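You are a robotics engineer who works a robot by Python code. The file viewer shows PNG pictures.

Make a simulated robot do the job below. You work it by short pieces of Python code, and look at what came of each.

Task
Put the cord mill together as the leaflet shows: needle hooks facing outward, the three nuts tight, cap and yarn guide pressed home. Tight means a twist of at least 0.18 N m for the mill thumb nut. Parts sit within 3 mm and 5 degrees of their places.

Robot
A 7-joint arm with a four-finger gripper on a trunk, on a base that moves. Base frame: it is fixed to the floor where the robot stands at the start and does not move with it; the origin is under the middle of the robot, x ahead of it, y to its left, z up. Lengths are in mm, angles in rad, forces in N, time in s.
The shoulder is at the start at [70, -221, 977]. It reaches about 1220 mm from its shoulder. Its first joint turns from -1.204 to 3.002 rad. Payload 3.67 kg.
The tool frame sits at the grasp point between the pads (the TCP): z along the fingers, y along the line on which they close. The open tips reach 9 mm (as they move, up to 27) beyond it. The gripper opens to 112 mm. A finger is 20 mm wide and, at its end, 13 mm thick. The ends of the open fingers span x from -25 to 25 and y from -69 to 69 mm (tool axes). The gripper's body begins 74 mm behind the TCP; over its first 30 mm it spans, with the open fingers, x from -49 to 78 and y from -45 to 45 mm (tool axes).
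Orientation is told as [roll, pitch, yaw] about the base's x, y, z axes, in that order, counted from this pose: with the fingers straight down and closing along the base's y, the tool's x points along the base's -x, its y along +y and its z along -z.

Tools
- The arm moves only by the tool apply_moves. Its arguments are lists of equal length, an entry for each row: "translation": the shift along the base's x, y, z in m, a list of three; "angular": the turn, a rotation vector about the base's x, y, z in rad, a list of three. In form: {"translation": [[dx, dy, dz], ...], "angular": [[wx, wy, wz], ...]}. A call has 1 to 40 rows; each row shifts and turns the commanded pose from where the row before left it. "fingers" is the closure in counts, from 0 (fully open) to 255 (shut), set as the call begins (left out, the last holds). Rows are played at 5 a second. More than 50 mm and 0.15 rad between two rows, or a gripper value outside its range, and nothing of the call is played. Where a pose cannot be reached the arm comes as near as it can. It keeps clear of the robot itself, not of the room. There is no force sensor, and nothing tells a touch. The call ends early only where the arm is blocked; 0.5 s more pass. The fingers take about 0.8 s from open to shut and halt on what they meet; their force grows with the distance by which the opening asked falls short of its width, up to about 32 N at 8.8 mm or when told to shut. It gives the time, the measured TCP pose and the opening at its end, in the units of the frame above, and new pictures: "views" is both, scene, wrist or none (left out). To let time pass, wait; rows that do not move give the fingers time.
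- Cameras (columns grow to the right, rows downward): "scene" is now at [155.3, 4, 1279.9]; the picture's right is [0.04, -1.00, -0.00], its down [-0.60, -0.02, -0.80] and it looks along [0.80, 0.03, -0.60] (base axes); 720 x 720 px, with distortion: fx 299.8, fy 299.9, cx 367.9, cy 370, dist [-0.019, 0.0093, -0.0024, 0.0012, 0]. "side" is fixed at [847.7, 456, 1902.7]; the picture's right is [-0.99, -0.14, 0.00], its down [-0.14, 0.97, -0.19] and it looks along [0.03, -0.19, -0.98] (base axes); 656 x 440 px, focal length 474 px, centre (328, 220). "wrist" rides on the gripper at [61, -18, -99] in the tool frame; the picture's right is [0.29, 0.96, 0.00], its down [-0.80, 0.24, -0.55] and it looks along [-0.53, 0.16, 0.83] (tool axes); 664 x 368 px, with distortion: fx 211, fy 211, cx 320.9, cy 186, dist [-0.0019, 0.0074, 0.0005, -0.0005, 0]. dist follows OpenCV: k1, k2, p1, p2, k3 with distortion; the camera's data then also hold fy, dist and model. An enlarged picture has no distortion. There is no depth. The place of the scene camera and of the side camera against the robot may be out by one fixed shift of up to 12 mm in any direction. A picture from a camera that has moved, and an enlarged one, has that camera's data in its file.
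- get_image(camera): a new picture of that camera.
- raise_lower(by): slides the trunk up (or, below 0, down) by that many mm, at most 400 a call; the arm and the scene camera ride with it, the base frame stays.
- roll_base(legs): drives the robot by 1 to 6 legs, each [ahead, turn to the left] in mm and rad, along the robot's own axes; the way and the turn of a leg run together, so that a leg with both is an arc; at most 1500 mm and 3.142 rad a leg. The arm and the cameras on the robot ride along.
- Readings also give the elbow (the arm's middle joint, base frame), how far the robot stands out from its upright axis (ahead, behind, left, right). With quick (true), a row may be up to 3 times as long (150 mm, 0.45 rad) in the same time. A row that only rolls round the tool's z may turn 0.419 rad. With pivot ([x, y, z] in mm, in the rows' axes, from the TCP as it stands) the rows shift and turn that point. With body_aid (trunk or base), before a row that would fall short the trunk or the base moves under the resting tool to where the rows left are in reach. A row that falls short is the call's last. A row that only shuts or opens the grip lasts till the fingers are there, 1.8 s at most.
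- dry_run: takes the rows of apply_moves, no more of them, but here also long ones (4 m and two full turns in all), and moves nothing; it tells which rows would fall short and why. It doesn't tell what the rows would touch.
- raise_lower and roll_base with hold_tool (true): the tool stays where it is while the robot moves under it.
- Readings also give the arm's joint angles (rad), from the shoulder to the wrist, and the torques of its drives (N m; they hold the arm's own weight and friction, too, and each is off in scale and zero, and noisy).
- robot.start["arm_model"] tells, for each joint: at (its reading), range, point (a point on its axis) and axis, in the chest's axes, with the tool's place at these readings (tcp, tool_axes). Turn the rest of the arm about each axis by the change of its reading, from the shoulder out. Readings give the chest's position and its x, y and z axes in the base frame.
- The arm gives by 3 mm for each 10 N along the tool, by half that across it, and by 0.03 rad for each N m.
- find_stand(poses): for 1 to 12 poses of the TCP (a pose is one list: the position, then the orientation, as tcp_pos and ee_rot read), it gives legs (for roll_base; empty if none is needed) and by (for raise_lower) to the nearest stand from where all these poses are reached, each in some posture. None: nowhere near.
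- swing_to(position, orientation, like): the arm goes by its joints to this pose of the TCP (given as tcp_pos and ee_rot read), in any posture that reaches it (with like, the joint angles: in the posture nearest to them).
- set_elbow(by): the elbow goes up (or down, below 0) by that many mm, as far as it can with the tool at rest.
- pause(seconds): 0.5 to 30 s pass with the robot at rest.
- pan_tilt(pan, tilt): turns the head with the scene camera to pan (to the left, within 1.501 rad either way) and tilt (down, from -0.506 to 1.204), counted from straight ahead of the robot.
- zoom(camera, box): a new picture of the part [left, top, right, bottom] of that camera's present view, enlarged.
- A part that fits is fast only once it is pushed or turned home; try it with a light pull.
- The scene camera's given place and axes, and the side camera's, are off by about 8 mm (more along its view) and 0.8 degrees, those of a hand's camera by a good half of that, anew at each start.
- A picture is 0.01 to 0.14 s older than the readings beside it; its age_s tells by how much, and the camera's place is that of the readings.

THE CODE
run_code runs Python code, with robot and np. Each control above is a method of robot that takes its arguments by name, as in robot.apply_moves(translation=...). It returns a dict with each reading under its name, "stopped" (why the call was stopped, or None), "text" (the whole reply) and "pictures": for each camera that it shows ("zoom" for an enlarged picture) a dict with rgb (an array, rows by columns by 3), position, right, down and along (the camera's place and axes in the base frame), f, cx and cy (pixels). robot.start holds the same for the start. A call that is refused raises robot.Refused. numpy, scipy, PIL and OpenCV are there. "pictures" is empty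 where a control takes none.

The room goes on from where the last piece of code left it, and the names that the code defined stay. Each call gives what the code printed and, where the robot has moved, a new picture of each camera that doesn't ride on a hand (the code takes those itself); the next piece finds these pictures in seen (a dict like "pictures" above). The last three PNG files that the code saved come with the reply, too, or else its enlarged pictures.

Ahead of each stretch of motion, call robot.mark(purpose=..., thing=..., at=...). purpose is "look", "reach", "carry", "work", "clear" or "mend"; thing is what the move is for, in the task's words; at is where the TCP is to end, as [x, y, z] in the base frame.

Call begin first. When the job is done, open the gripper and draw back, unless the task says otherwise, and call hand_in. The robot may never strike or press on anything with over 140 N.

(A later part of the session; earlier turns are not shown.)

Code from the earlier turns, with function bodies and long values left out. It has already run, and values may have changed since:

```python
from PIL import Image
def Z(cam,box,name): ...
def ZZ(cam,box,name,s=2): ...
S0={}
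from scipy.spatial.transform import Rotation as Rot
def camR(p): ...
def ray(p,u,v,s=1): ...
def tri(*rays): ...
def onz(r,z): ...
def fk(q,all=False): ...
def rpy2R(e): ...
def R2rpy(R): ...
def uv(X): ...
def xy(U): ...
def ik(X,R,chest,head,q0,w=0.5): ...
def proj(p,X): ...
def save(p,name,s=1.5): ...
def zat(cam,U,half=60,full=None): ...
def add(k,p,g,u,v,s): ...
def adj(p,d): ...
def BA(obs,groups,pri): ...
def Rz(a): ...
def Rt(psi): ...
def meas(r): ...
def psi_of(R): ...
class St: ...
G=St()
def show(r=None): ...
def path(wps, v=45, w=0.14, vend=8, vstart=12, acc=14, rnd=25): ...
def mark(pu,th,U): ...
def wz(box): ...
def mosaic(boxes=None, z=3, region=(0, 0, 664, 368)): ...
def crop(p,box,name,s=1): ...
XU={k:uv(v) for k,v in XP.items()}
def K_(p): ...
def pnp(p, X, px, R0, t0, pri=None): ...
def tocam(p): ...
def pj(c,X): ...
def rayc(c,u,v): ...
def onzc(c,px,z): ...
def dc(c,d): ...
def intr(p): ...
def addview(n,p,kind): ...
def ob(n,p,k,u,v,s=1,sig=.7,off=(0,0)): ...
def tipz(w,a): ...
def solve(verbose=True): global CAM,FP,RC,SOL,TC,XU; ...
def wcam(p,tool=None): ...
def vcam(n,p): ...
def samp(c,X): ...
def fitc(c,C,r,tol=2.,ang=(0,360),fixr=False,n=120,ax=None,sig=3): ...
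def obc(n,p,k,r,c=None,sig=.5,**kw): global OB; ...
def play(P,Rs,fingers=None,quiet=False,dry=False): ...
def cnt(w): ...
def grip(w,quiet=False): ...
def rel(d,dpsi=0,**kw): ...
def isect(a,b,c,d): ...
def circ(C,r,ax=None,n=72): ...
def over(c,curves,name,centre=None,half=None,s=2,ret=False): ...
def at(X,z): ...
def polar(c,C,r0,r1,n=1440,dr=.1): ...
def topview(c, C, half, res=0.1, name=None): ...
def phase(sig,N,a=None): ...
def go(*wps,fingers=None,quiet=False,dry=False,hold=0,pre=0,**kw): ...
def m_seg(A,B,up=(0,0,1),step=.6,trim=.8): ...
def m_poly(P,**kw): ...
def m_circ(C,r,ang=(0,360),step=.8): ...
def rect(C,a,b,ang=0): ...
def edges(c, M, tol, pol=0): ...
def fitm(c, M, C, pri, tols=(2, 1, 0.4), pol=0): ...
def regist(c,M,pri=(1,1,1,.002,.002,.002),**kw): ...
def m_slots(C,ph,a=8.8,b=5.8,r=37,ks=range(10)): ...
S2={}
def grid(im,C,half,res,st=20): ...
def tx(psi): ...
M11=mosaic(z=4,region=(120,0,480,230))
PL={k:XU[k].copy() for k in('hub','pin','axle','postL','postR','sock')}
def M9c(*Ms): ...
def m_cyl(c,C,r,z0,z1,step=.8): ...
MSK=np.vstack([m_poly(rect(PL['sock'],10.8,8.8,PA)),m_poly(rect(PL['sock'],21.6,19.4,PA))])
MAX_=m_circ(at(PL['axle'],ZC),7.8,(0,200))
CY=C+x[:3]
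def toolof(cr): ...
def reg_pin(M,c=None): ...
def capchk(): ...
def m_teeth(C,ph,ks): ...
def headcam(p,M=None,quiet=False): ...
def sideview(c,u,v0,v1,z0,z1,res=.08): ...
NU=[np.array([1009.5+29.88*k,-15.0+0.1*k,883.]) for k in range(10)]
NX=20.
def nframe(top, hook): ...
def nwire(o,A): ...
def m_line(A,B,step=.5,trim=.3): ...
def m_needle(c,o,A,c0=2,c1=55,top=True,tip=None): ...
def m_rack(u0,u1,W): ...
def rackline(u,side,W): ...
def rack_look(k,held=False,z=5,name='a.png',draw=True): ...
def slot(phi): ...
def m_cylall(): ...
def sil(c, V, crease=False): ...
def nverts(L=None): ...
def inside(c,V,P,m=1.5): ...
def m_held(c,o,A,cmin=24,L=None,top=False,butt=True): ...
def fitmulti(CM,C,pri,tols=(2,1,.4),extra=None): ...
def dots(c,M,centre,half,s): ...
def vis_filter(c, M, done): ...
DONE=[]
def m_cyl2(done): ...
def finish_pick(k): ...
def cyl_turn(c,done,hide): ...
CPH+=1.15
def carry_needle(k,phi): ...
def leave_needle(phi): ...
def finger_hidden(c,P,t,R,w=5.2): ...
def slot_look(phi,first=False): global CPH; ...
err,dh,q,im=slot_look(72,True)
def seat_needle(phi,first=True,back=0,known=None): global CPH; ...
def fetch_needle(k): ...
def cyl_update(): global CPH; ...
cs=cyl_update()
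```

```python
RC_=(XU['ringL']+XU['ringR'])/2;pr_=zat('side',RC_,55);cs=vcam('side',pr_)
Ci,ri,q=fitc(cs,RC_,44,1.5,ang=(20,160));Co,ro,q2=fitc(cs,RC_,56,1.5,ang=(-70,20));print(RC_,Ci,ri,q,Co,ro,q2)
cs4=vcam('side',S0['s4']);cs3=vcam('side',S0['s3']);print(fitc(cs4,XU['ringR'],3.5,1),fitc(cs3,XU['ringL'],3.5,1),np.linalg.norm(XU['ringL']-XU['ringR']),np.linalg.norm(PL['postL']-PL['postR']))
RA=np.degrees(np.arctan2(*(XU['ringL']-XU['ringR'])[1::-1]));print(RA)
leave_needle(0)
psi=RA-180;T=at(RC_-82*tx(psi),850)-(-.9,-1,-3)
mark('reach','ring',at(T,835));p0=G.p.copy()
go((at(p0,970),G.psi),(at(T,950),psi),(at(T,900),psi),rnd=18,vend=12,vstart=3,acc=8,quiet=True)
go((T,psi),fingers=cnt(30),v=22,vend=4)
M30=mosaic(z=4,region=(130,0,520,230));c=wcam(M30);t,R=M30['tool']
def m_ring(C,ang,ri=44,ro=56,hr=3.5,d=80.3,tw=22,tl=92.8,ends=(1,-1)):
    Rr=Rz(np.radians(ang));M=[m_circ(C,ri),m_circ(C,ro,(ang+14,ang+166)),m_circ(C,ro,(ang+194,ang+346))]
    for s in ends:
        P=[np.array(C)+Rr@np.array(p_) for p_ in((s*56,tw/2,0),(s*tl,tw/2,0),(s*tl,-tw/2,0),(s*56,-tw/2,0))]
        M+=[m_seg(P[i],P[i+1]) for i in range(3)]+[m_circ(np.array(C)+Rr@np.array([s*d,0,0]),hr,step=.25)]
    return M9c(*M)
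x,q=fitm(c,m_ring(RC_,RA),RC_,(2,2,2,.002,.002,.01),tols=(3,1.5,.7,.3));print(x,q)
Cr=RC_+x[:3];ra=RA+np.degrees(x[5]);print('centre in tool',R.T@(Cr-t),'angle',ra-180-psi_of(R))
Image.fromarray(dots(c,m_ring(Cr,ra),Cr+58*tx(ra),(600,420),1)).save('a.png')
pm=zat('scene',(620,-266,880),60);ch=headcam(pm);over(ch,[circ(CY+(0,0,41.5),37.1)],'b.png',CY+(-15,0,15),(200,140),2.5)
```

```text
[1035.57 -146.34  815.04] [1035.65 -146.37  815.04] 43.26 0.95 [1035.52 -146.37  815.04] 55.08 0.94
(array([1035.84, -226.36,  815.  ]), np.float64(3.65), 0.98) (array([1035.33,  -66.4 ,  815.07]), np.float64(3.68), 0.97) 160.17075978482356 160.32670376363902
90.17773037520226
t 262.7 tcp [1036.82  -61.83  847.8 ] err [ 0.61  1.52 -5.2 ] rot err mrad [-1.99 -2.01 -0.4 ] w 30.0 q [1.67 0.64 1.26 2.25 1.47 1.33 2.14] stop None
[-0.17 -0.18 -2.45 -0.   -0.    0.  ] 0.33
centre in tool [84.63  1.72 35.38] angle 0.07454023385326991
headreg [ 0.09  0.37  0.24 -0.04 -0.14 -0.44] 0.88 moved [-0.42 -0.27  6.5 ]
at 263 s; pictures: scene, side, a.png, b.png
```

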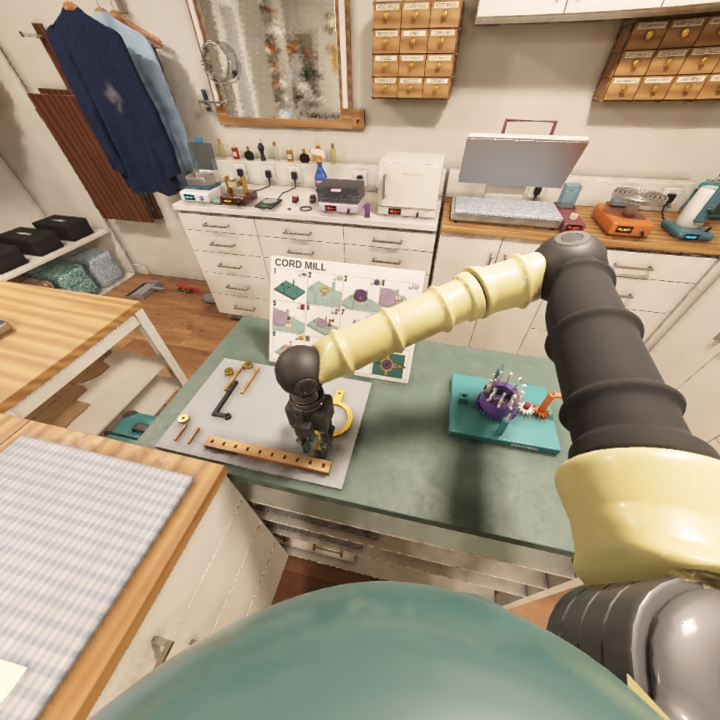

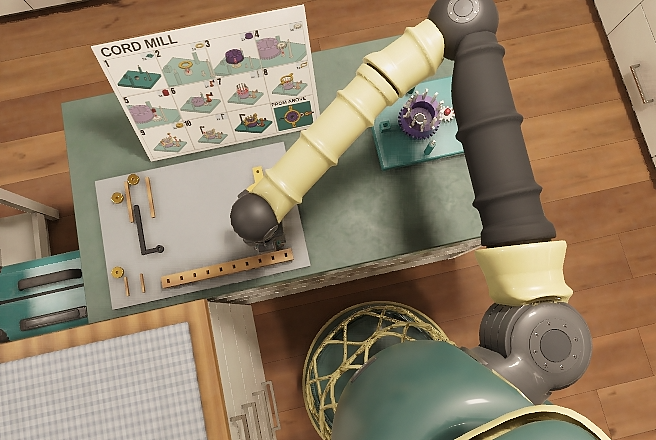

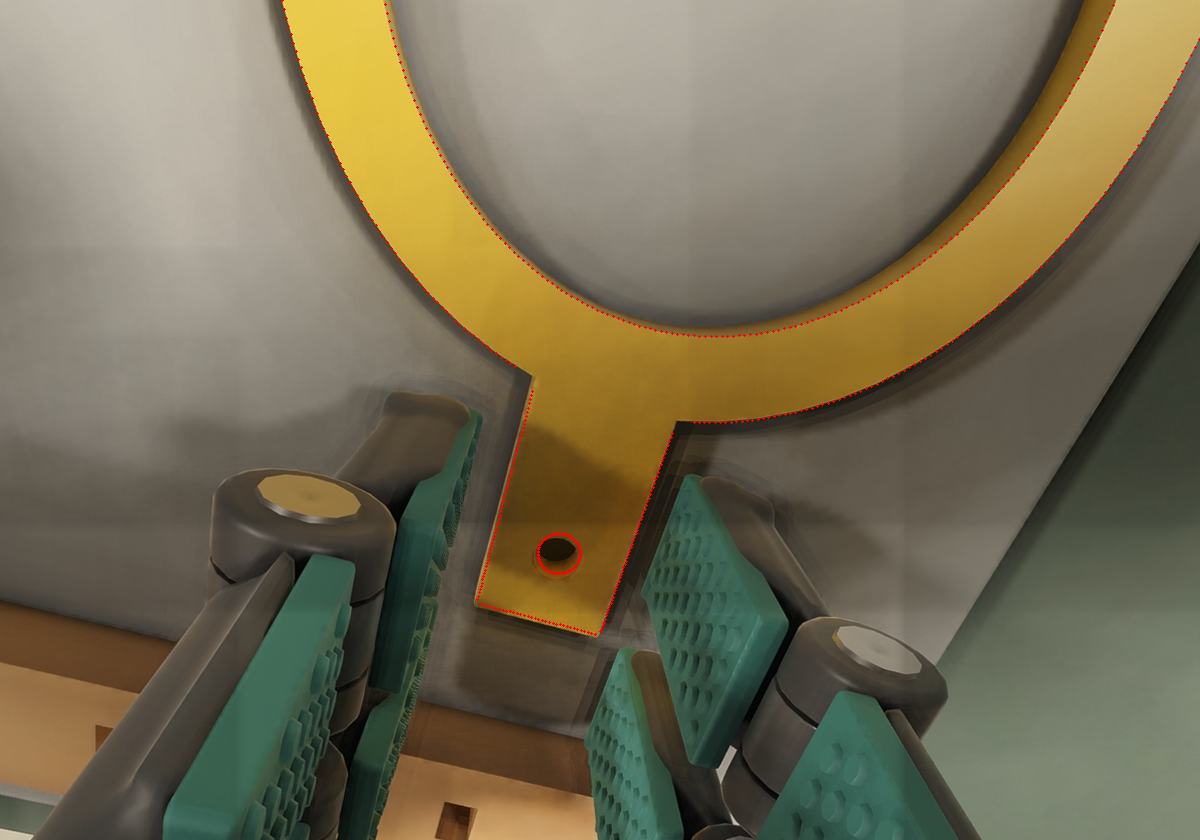

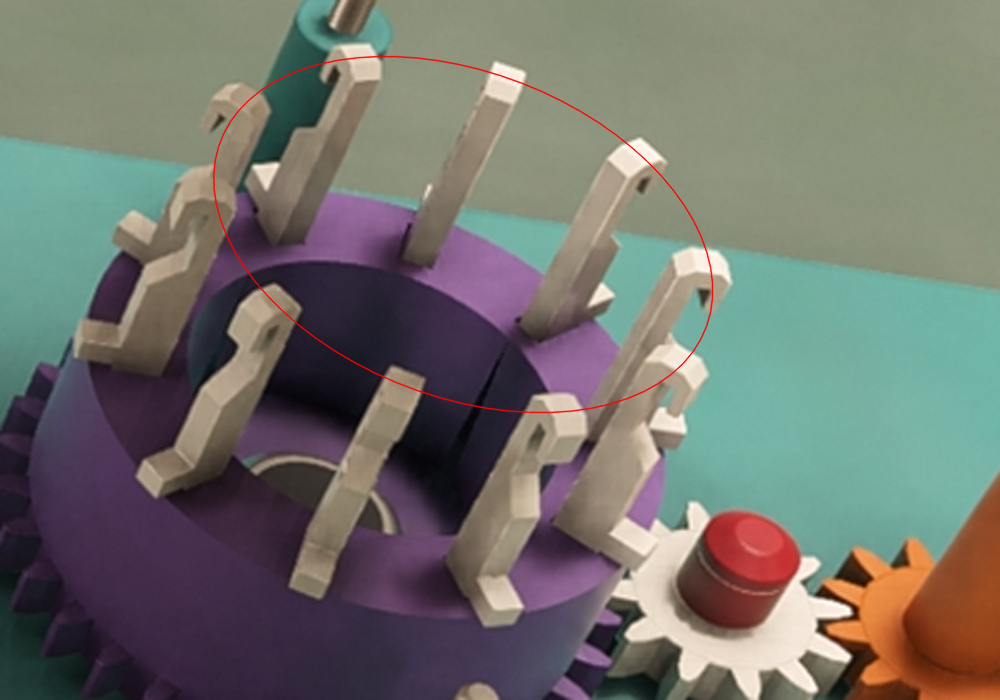

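```python
_mr=m_ring
def m_ring(C,ang,**k): return _mr(C,ang,**dict(dict(ri=43.2,ro=55.05,hr=3.65,d=80.05,tw=22,tl=92.1),**k))
x,q=fitm(c,m_ring(RC_,RA),RC_,(2,2,2,.002,.002,.01),tols=(3,1.5,.7,.3));print(x,q)
Cr=RC_+x[:3];ra=RA+np.degrees(x[5]);e=R.T@(Cr-t);print('centre in tool',e,'angle',ra-180-psi_of(R))
d=R@np.array([e[0]-81.8,e[1]*.9,0]);d[2]=0;dz=e[2]-19.8
go((G.p+d+(0,0,-4),psi),(G.p+d+(0,0,-dz),psi),v=7,vstart=3,vend=3,rnd=1.5)
def ring_in_hand(guess,ang,tols=(2,1,.5,.3),pri=(2,2,1.5,.003,.003,.01)):
    M=mosaic(z=4,region=(130,0,520,230));c=wcam(M);t,R=M['tool'];C=t+R@guess;a=psi_of(R)+180+ang
    m=m_ring(C,a);m=m[~finger_hidden(c,m[:,:3],t,R,G.r['grip_width'])]
    x,q=fitm(c,m,C,pri,tols=tols);C=C+x[:3];a+=np.degrees(x[5]);e=R.T@(C-t);print('ring in tool',e,'angle',round(a-180-psi_of(R),2),'tilt',x[3:5]*1e3,q)
    return e,a-180-psi_of(R),M
e,an,M31=ring_in_hand(np.array([81.8,0,19.8]),0)
assert abs(e[1])<1.6 and 17.5<e[2]<22
grip(0);e,an,M31=ring_in_hand(np.r_[e[0],0,e[2]],0);save(M31,'a.png',.6)
```

```text
[ 0.1   0.35 -0.31 -0.    0.   -0.  ] 0.38
centre in tool [84.1   1.45 33.24] angle -0.05584967515422079
t 263.7 tcp [1034.26  -64.39  836.  ] err [-0.66  1.25 -3.56] rot err mrad [-1.99 -2.01 -0.4 ] w 30.0 q [1.66 0.65 1.24 2.25 1.45 1.31 2.13] stop None
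ring in tool [81.36 -0.62 20.44] angle -0.1 tilt [-4.94 -0.83] 0.37
t 264.3 tcp [1033.93  -64.7   836.  ] err [-0.98  0.95 -3.56] rot err mrad [-1.  -1.  -0.4] w 22.2 q [1.66 0.65 1.24 2.25 1.45 1.31 2.13] stop None
ring in tool [81.3  -0.53 20.18] angle 0.23 tilt [-5.66 -1.03] 0.39
at 264 s; pictures: scene, side, a.png
```

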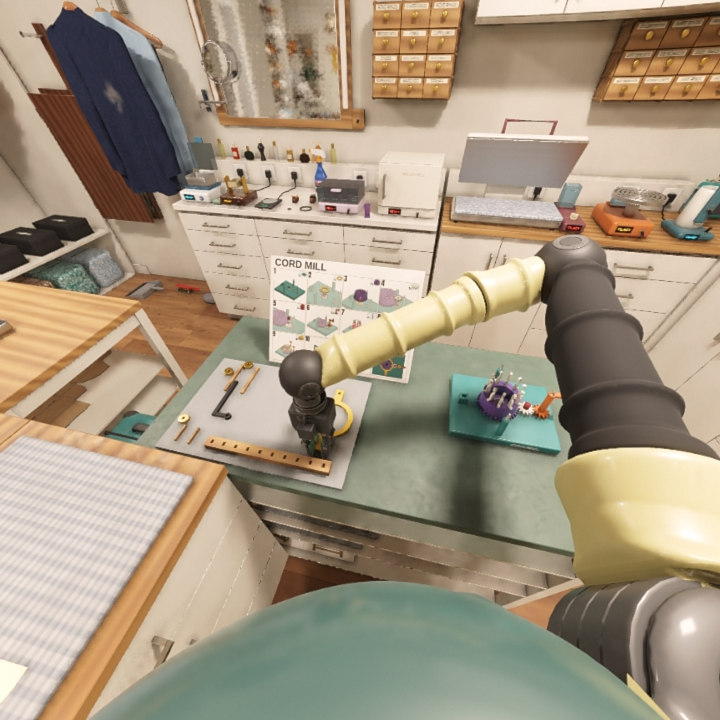

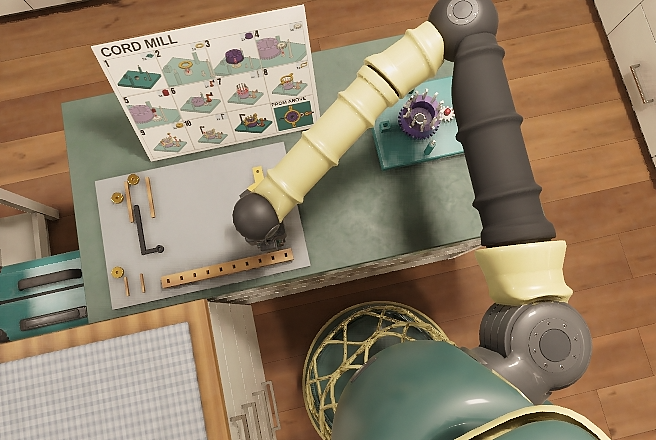

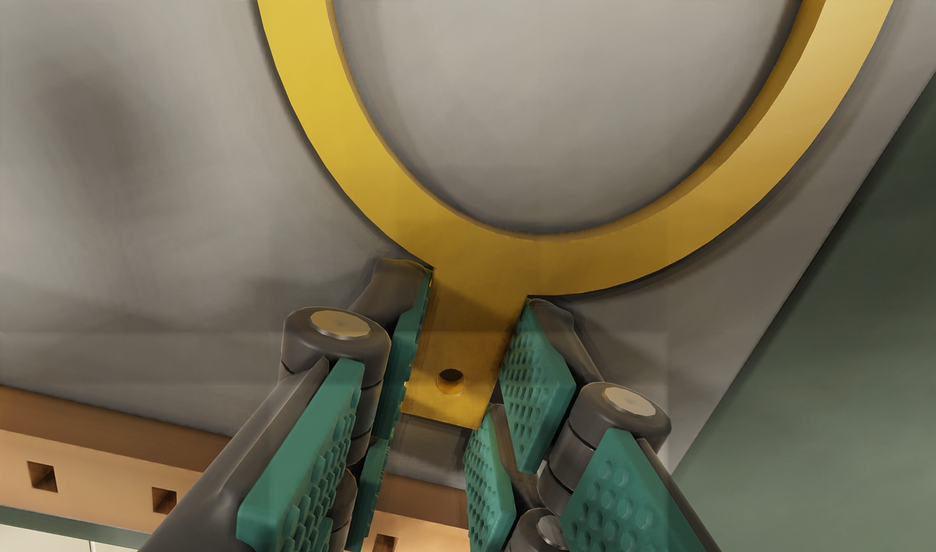

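```python
RE=e.copy();RAN=an
PC=(PL['postL']+PL['postR'])/2;PAng=np.degrees(np.arctan2(*(PL['postL']-PL['postR'])[1::-1]));print(PC,PAng)
psi=PAng-180-RAN;T=at(PC-Rt(psi)@np.r_[RE[:2],0],947)-(.5,-1.2,-4.5)
mark('carry','ring',at(T,906));p0=G.p.copy()
go((at(p0,972),G.psi),(at(T,972),psi),(T,psi),rnd=20,vend=4,vstart=4,acc=8,v=40)
def ring_look(tols=(2.5,1.2,.6,.3)):
    global RE,RAN
    M=mosaic(z=4.5,region=(130,0,520,230));c=wcam(M);t,R=M['tool']
    C=t+R@RE;a=psi_of(R)+180+RAN
    hid=lambda c_,m,t_,R_:m[~finger_hidden(c_,m[:,:3],t_,R_,22)]
    def under_ring(c_,P,C,a):
        h=np.zeros(len(P),bool)
        for dz in(0,-4,-8):
            z=C[2]+dz;Q=c_['t']+(P-c_['t'])*((z-c_['t'][2])/(P[:,2]-c_['t'][2]))[:,None];L=(Q-C)@Rz(np.radians(a));r_=np.hypot(L[:,0],L[:,1])
            h|=(P[:,2]<z)&(((r_>41.5)&(r_<57))|((np.abs(L[:,1])<13)&(r_>50)&(np.abs(L[:,0])<94)))
        return h
    m=vis_filter(c,M9c(m_circ(CY,29),m_circ(PL['hub'],11,step=.3),m_circ(CY,45),MSK,m_circ(at(PL['pin'],848.4),7.3,step=.4)),DONE);m=m[~under_ring(c,m[:,:3],C,a)]
    cr,x,q=regist(c,hid(c,m,t,R),pri=(2,2,2,.002,.002,.001),tols=(3,1.5,.7,.3));t2,R2=toolof(cr)
    C=t2+R2@RE;a=psi_of(R2)+180+RAN
    pm=zat('scene',(632,-266,895),60);ch=headcam(pm,None,True)
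    m=M9c(MSK,MAX_,m_circ(at(PL['pin'],848.4),7.3,(200,380),step=.4),m_cyl(ch,PL['postL'],8,826,860),m_circ(at(PL['postL'],822.6),8,(0,150)));m=m[~under_ring(ch,m[:,:3],C,a)]
    ch,xh,qh=regist(ch,hid(ch,m,t2,R2),pri=(.5,.5,.5,.001,.001,.001),tols=(1,.4))
    mw=hid(cr,m_ring(C,a),t2,R2);mh=vis_filter(ch,hid(ch,m_ring(C,a,ends=(-1,)),t2,R2),DONE if C[2]<915 else [])
    y,q2=fitmulti([(cr,mw),(ch,mh)],C,(1,1,1.5,.02,.01,.005),tols=tols);Rx=Rot.from_rotvec(y[3:]).as_matrix()
    hL,hR=[C+y[:3]+Rx@(s*80.05*tx(a)) for s in(1,-1)]
    print('reg',q,qh,'off',t2-G.p,'fit',q2,'tilt',y[3:]*1e3,'\n hole L-stud',hL-PL['postL'],'hole R-stud',hR-PL['postR'],'centre-cyl',C+y[:3]-CY,G.r['joint torques'][:4])
    mv=lambda m:(m[:,:3]-C)@Rx.T+C+y[:3]
    i1=dots(cr,np.vstack([mv(mw),circ(PL['postL'],2.2,n=24)]),C+45*tx(a),(520,400),1);i2=dots(ch,np.vstack([mv(mh),circ(PL['postR'],2.2,n=16)]),C-25*tx(a),(130,133),3)
    Image.fromarray(np.hstack([i1[:798],i2[:798]])).save('a.png')
    return hL-PL['postL'],hR-PL['postR']
eL,eR=ring_look()
```

```text
[ 631.84 -265.86  897.89] 90.20029522321427
t 268.6 tcp [ 629.07 -180.33  946.9 ] err [-1.79  3.03 -4.6 ] rot err mrad [-1.   -2.    3.28] w 22.2 q [1.87 1.71 1.33 2.43 1.58 1.63 1.25] stop None
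reg 0.47 0.86 off [-1.97  0.56 -6.02] fit [0.29, 0.74] tilt [-0.27  4.38  3.2 ] 
 hole L-stud [-2.35  1.34 27.58] hole R-stud [-1.3   1.58 27.67] centre-cyl [-1.97  1.65 54.07] [12.25, -5.8, 21.13, 1.78]
at 269 s; pictures: scene, side, a.png
```

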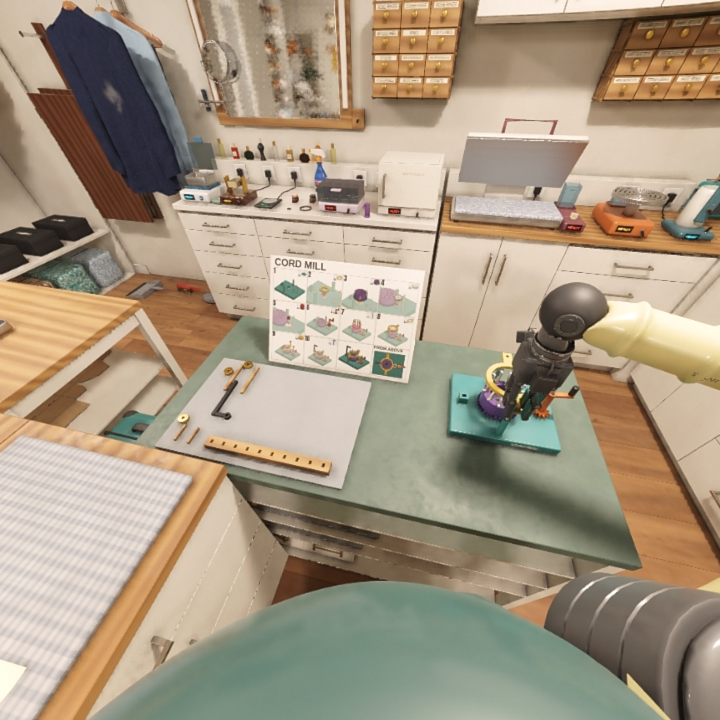

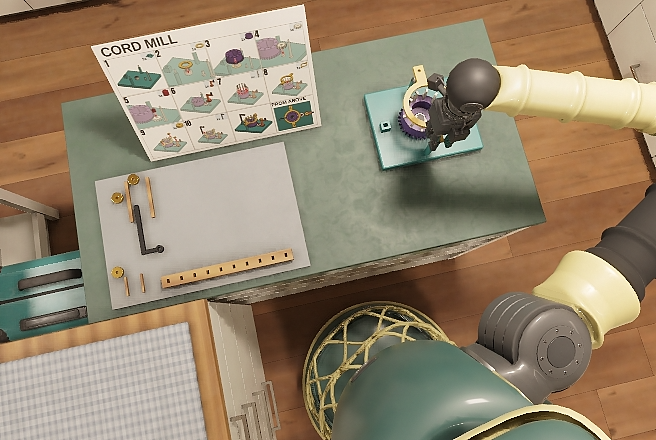

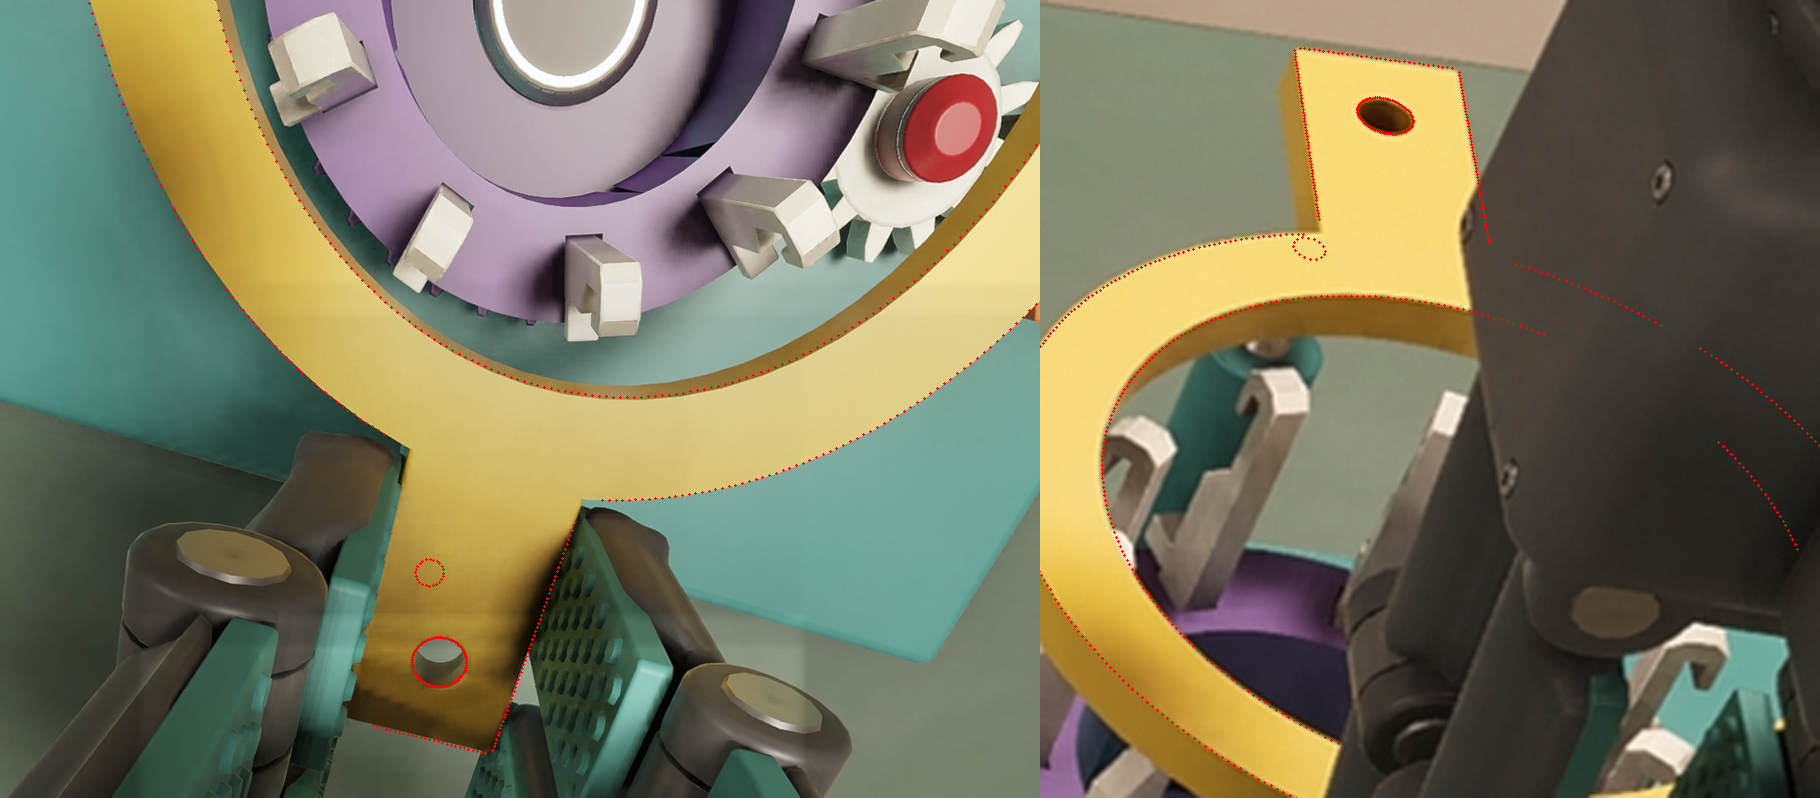

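```python
def ring_fix(eL,eR,dz,g=.85,v=4):
    th=-g*(eR[0]-eL[0])/160.;d=np.array([-g*eL[0],-g*(eL[1]+eR[1])/2,0]);ps=G.psi+np.degrees(th)
    go((G.p+d+(0,0,-min(dz*.6,2.5)),ps),(G.p+d+(0,0,-dz),ps),v=v,vstart=2.5,vend=2.5,rnd=1,quiet=True)
ring_fix(eL,eR,3.5);eL,eR=ring_look()
assert np.abs(np.r_[eL[:2],eR[:2]]).max()<1.3
ring_fix(eL,eR,min(eL[2],eR[2])-8-2,g=.6,v=5);eL,eR=ring_look()
```

```text
reg 0.5 0.86 off [-1.26 -0.36 -4.33] fit [0.36, 0.72] tilt [-1.86 -0.6   1.2 ] 
 hole L-stud [ 0.29 -0.65 25.4 ] hole R-stud [-0.04 -0.42 25.74] centre-cyl [-0.02 -0.34 52.01] [11.44, -5.25, 21.15, 2.57]
reg 0.45 0.89 off [-0.88 -0.5  -5.05] fit [0.35, 0.53] tilt [-2.45  2.35  2.54] 
 hole L-stud [ 0.43 -0.42  9.12] hole R-stud [ 0.39 -0.19  9.56] centre-cyl [ 0.26 -0.11 35.78] [13.08, -3.38, 20.83, 2.51]
at 270 s; pictures: scene, side, a.png
```

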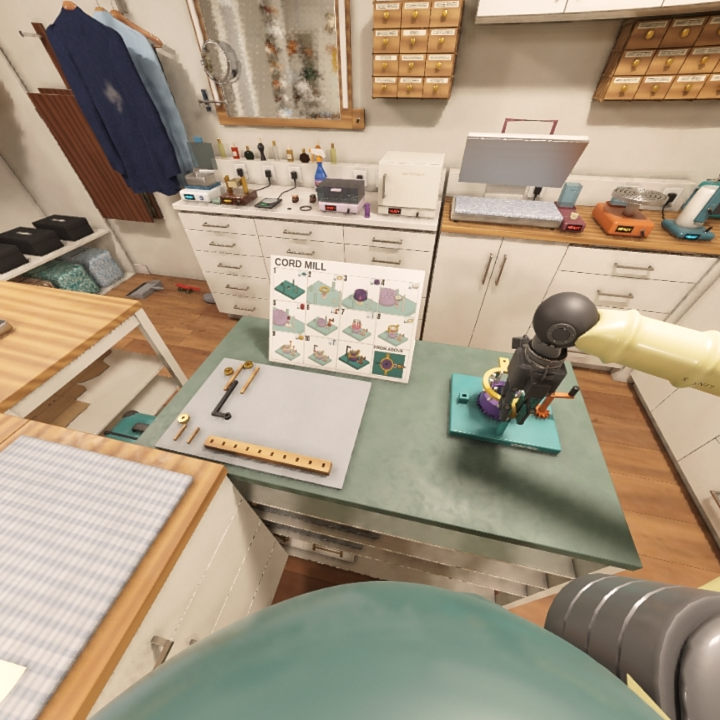

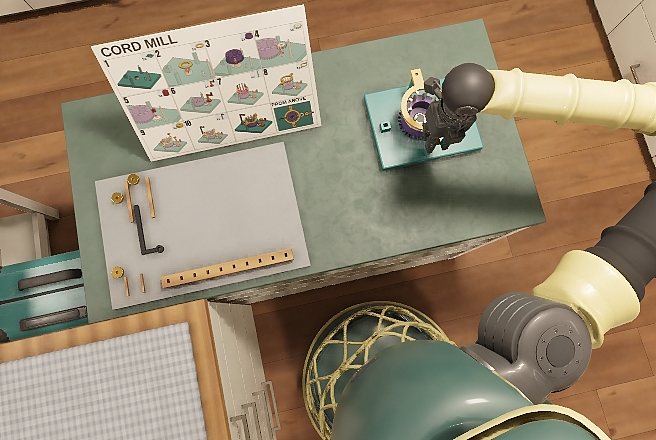

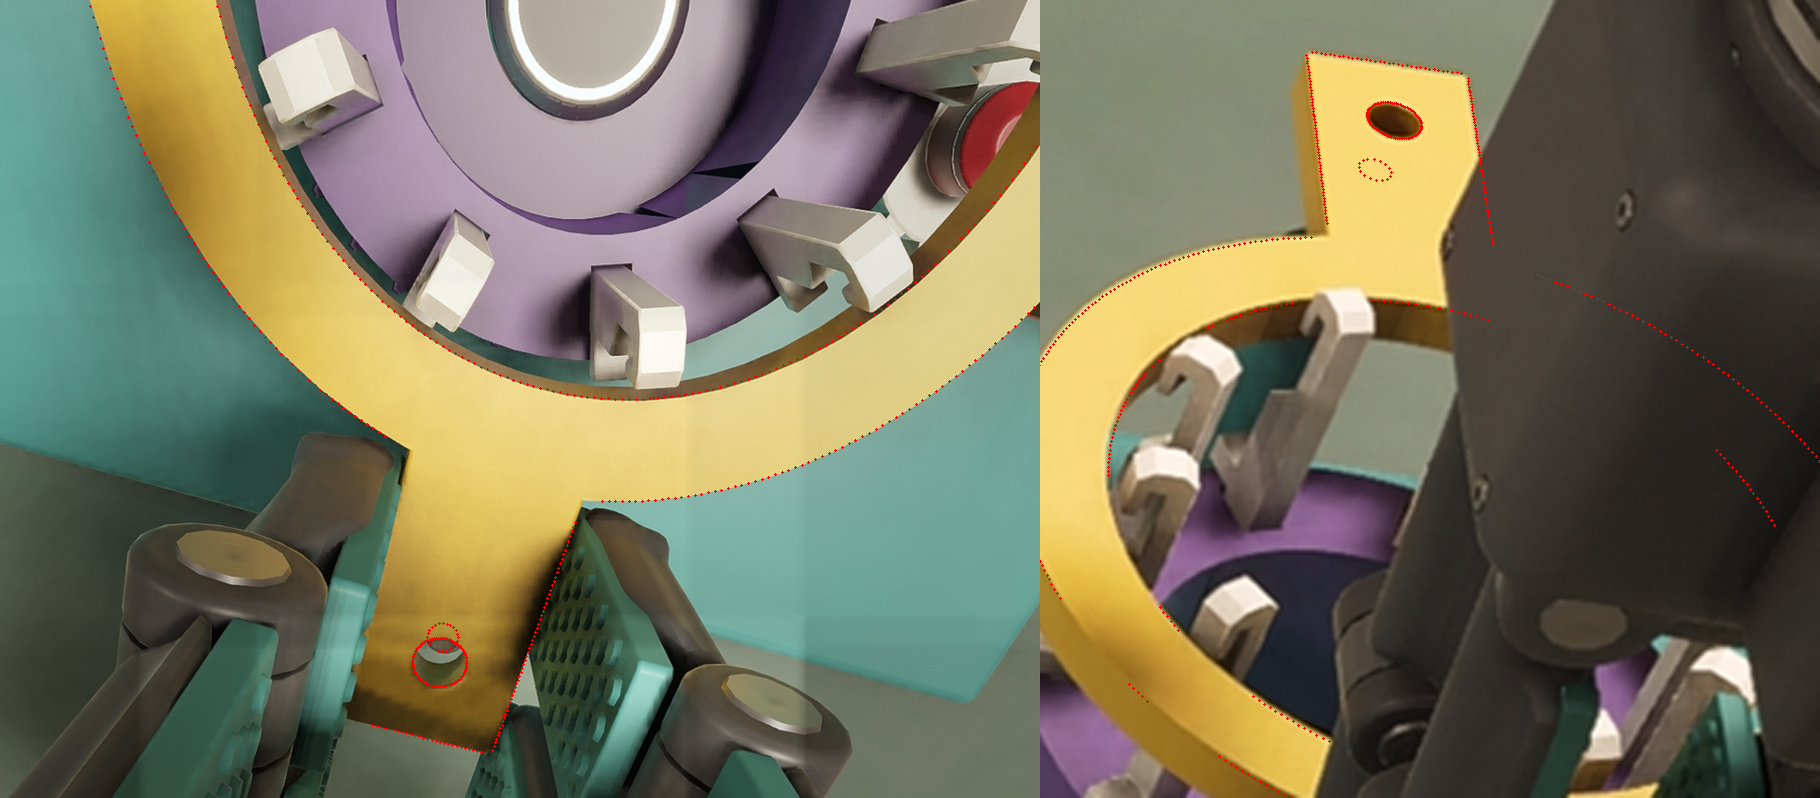

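```python
ring_fix(eL,eR,7,g=.7,v=2.5);eL,eR=ring_look()
assert abs(eL[2]-eR[2])<1.5 and max(eL[2],eR[2])<4
rel((0,0,-((eL[2]+eR[2])/2+12.6)),v=4,vstart=3,vend=2);eL,eR=ring_look()
```

```text
reg 0.42 0.87 off [-0.7  -0.13 -4.82] fit [0.36, 0.61] tilt [-2.4   0.44  1.07] 
 hole L-stud [0.34 0.14 2.4 ] hole R-stud [0.1  0.37 2.84] centre-cyl [ 0.07  0.45 29.06] [11.92, -5.41, 20.22, 2.68]
t 272.8 tcp [ 630.93 -181.35  907.3 ] err [-1.44  2.72 -3.08] rot err mrad [-1.    0.    2.39] w 22.2 q [1.83 1.7  1.26 2.43 1.51 1.56 1.26] stop None
reg 0.41 0.86 off [-1.24  0.69 -4.21] fit [0.34, 0.58] tilt [-6.79 -0.88  0.34] 
 hole L-stud [ -0.25   0.98 -12.44] hole R-stud [ -0.47   1.21 -11.3 ] centre-cyl [-0.51  1.28 14.57] [10.77, -5.02, 20.7, 2.33]
at 273 s; pictures: scene, side, a.png
```

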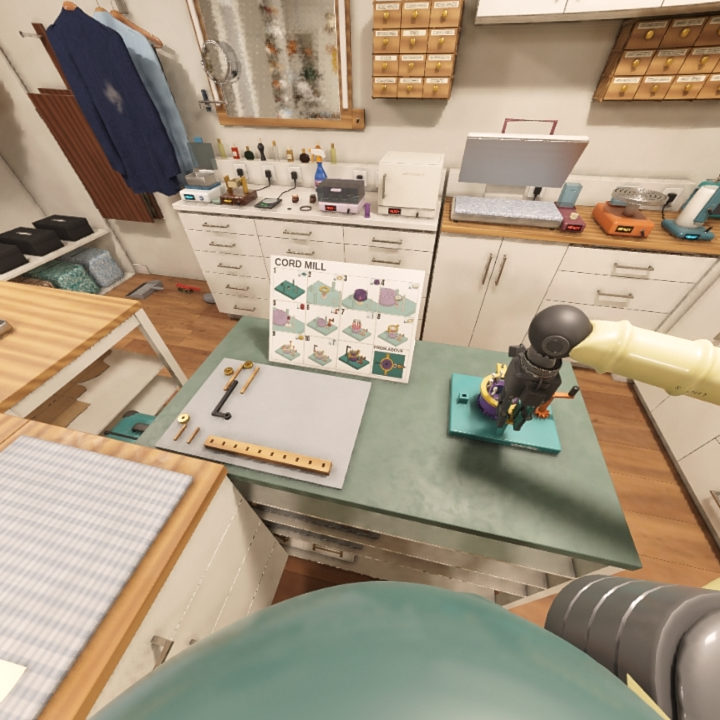

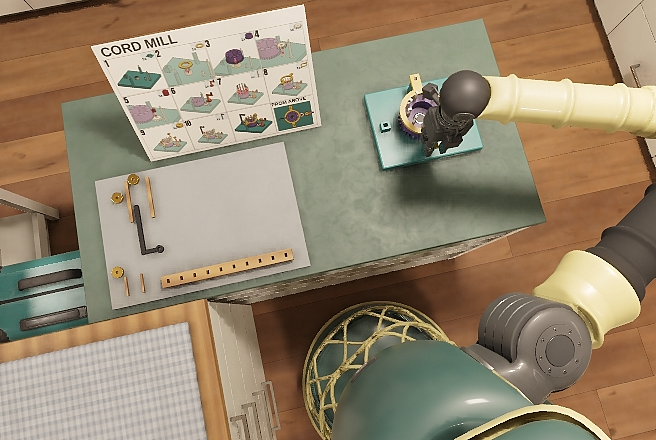

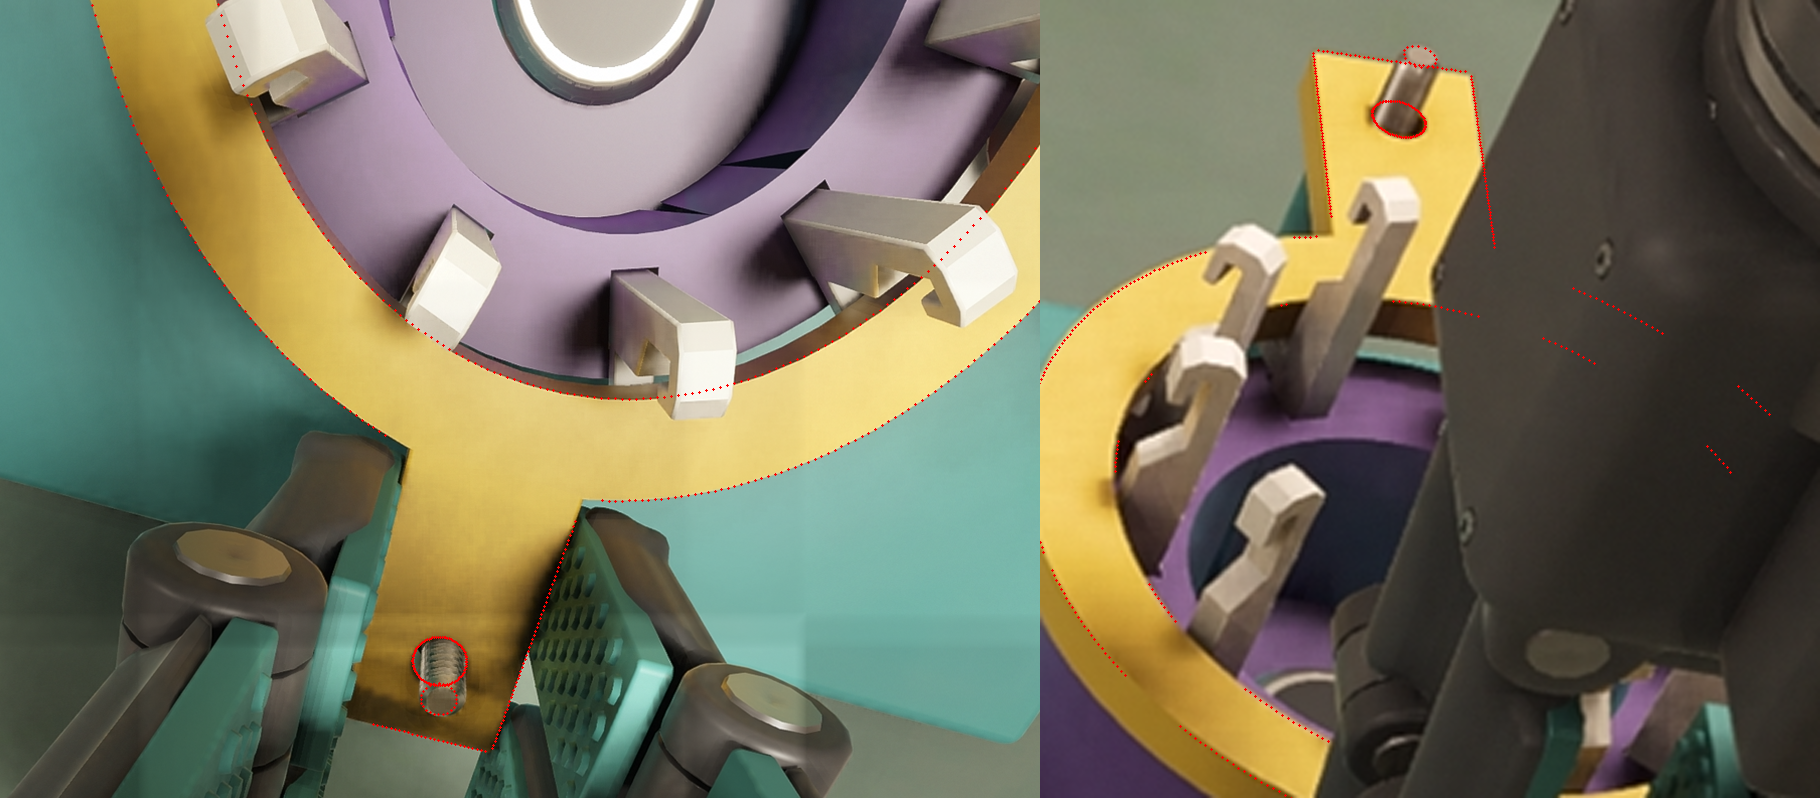

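```python
def gon(C,Rr,ph): return np.array(C)+Rr*np.array([tx(ph+30*k) for k in range(12)])
def m_nut(C,Rr,ph): return M9c(m_poly(gon(C,Rr,ph),step=.4,trim=.5))
c11=vcam('M11',M11);cs=vcam('side',S2['far']);cs2=vcam('side',S2['far2'])
def nutfit(c,C,Rr,pri,tols=(1.2,.6,.3),phs=(0,10,20)):
    best=None
    for ph in phs:
        x,q=fitm(c,m_nut(C,Rr,ph),C,pri,tols=tols)
        if best is None or q>best[2]: best=(np.array(C)+x[:3],ph+np.degrees(x[5]),q)
    return best
for Rr in(12.4,12.7,13.): print(Rr,nutfit(c11,XU['nut1'],Rr,(.5,.5,.01,1e-4,1e-4,.2)),nutfit(cs2,XU['nut3'],Rr,(.5,.5,.01,1e-4,1e-4,.2)))
print([XU[k] for k in('nut1','nut2','nut3')])
mark('clear','ring',G.p);grip(32,True)
psi=130;G.off_far=np.array([-.3,0,-4.]);T=at(XU['nut3'],851)-G.off_far
mark('reach','first nut',at(T,838));p0=G.p.copy()
go((at(p0,965),G.psi),(at(T,950)+(-60,-10,0),psi-10),(at(T,895),psi),(T,psi),rnd=25,vend=4,vstart=6,acc=10)
M32=mosaic(z=6,region=(262,90,373,210));c=wcam(M32);t,R=M32['tool']
Ch=fitc(c,XU['nut3'],3.4,2.5);print(Ch)
for Rr in(12.4,12.7,13.):
    C,ph,q=nutfit(c,Ch[0],Rr,(1,1,3,1e-3,1e-3,.2));print(Rr,R.T@(C-t),ph,q)
over(c,[np.vstack([gon(C,13,ph),gon(C,13,ph)[:1]])],'a.png',s=1.2)
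pm=zat('side',(610,-266,880),55);cs=vcam('side',pm);over(cs,[],'b.png',s=1.6)
```

```text
12.4 (array([1368.36, -232.58,  819.46]), np.float64(-1.0605992277313359), 0.63) (array([1390.66,  -59.27,  819.45]), np.float64(17.525498713436093), 0.72)
12.7 (array([1368.34, -232.94,  819.46]), np.float64(-0.6894515559266484), 0.47) (array([1390.75,  -59.49,  819.45]), np.float64(13.806945936332648), 0.76)
13.0 (array([1367.86, -233.1 ,  819.46]), np.float64(-0.1852978634649467), 0.39) (array([1391.  ,  -59.88,  819.45]), np.float64(17.725546793523694), 1.0)
[array([1368.26, -232.77,  819.46]), array([1325.58, -269.51,  819.42]), array([1391.2 ,  -59.73,  819.45])]
t 280.5 tcp [1390.57  -56.16  851.9 ] err [-0.93  3.57 -3.1 ] rot err mrad [-1.29  1.53  0.16] w 32.3 q [ 1.58  0.02  1.4   1.43  1.6   1.4  -1.89] stop None
(array([1391.45,  -59.12,  819.45]), np.float64(3.38), 0.54)
12.4 [-1.08 -1.61 28.2 ] 17.183819520610406 0.62
12.7 [-2.44 -1.29 31.07] 17.389645985005906 0.63
13.0 [-2.52 -1.24 31.96] 17.317632142322584 0.77
at 281 s; pictures: scene, side, a.png, b.png
```

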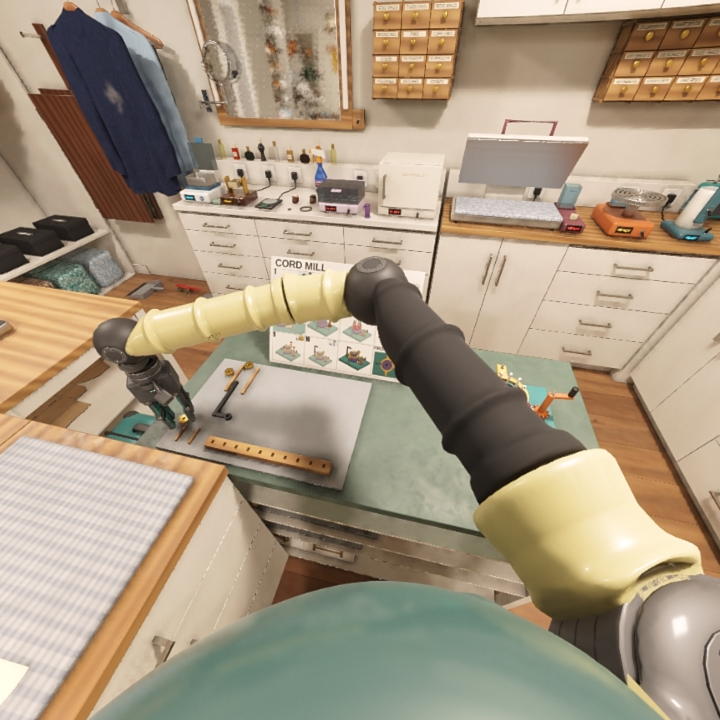

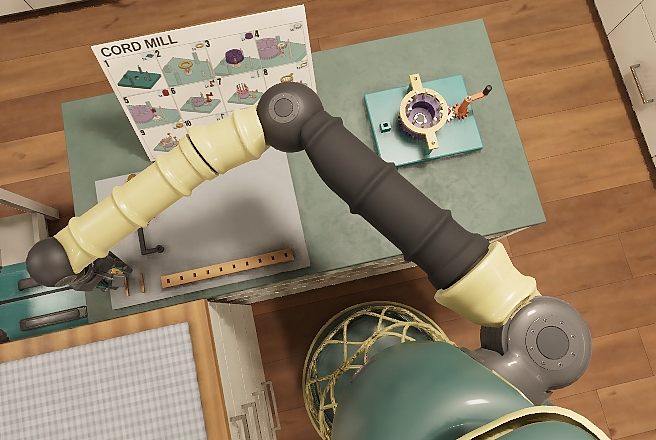

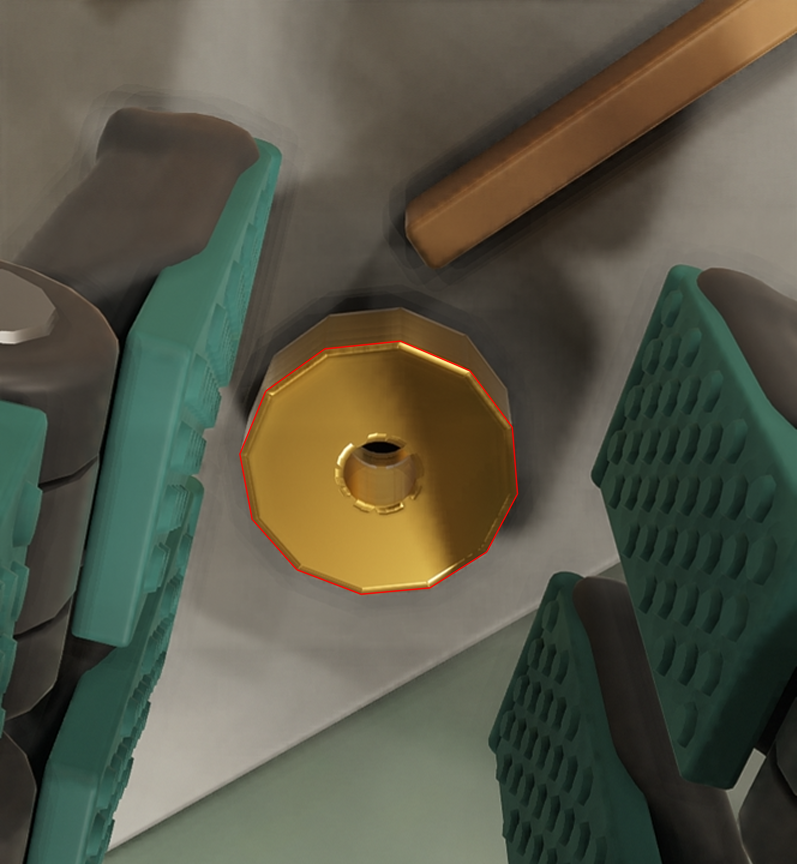

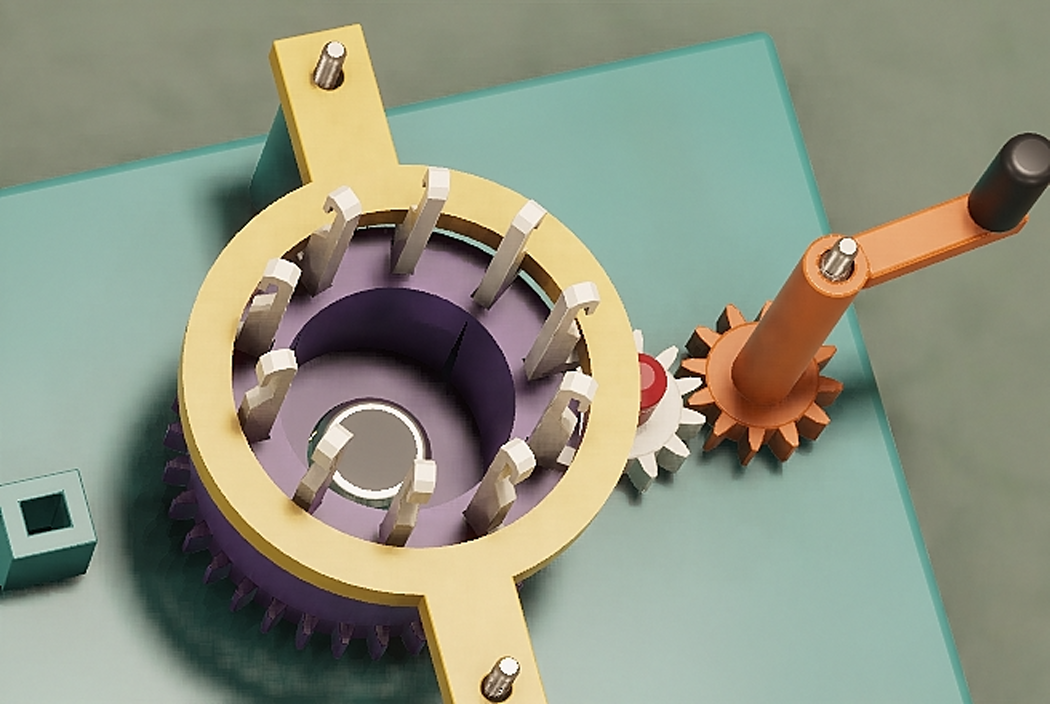

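```python
def nut_in_hand(guess,zs=1.5):
    M=mosaic(z=6,region=(262,100,373,215));c=wcam(M);t,R=M['tool']
    best=None
    for ph in(0,7.5,15,22.5):
        C=t+R@np.array(guess,float);m=m_nut(C,13,psi_of(R)+ph);m=m[~finger_hidden(c,m[:,:3],t,R,G.r['grip_width']+1.5)]
        x,q=fitm(c,m,C,(1,1,zs,1e-3,1e-3,.15),tols=(1.5,.7,.3))
        if best is None or q>best[2]: best=(C+x[:3],ph+np.degrees(x[5]),q)
    C,ph,q=best;e=R.T@(C-t);print('nut in tool',e,'phase',round(ph%30,1),q)
    g=gon(C,13,psi_of(R)+ph);return e,ph,q,over(c,[np.vstack([g,g[:1]])],None,s=.7,ret=True)
e=R.T@(C-t);d=R@np.array([e[0],e[1]+.2,0])*.85;d[2]=0
go((G.p+d+(0,0,-3),psi),(G.p+d+(0,0,-(e[2]-19.5)),psi),v=6,vstart=3,vend=3,rnd=1.5)
e,ph,q,i1=nut_in_hand((0,-.2,19.5));assert abs(e[0])<2 and abs(e[1])<2
grip(0);NE,nph,q,i2=nut_in_hand((0,-.2,e[2]));Image.fromarray(np.hstack([i1,i2])).save('a.png')
print(G.r['joint torques'])
```

```text
t 281.4 tcp [1390.41  -60.58  838.  ] err [-1.79  1.35 -4.54] rot err mrad [-0.64  0.77 -2.84] w 32.3 q [ 1.56  0.02  1.38  1.42  1.59  1.39 -1.9 ] stop None
nut in tool [-0.44  1.47 20.96] phase 7.6 0.69
t 282.0 tcp [1390.41  -60.58  838.1 ] err [-1.79  1.35 -4.44] rot err mrad [-0.64  0.77 -2.84] w 22.0 q [ 1.56  0.02  1.38  1.42  1.59  1.39 -1.9 ] stop None
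nut in tool [-0.55  0.24 20.1 ] phase 11.6 0.72
[53.03, 0.83, 26.15, 0.65, 0.13, -0.1, 0.28]
at 282 s; pictures: scene, side, a.png
```

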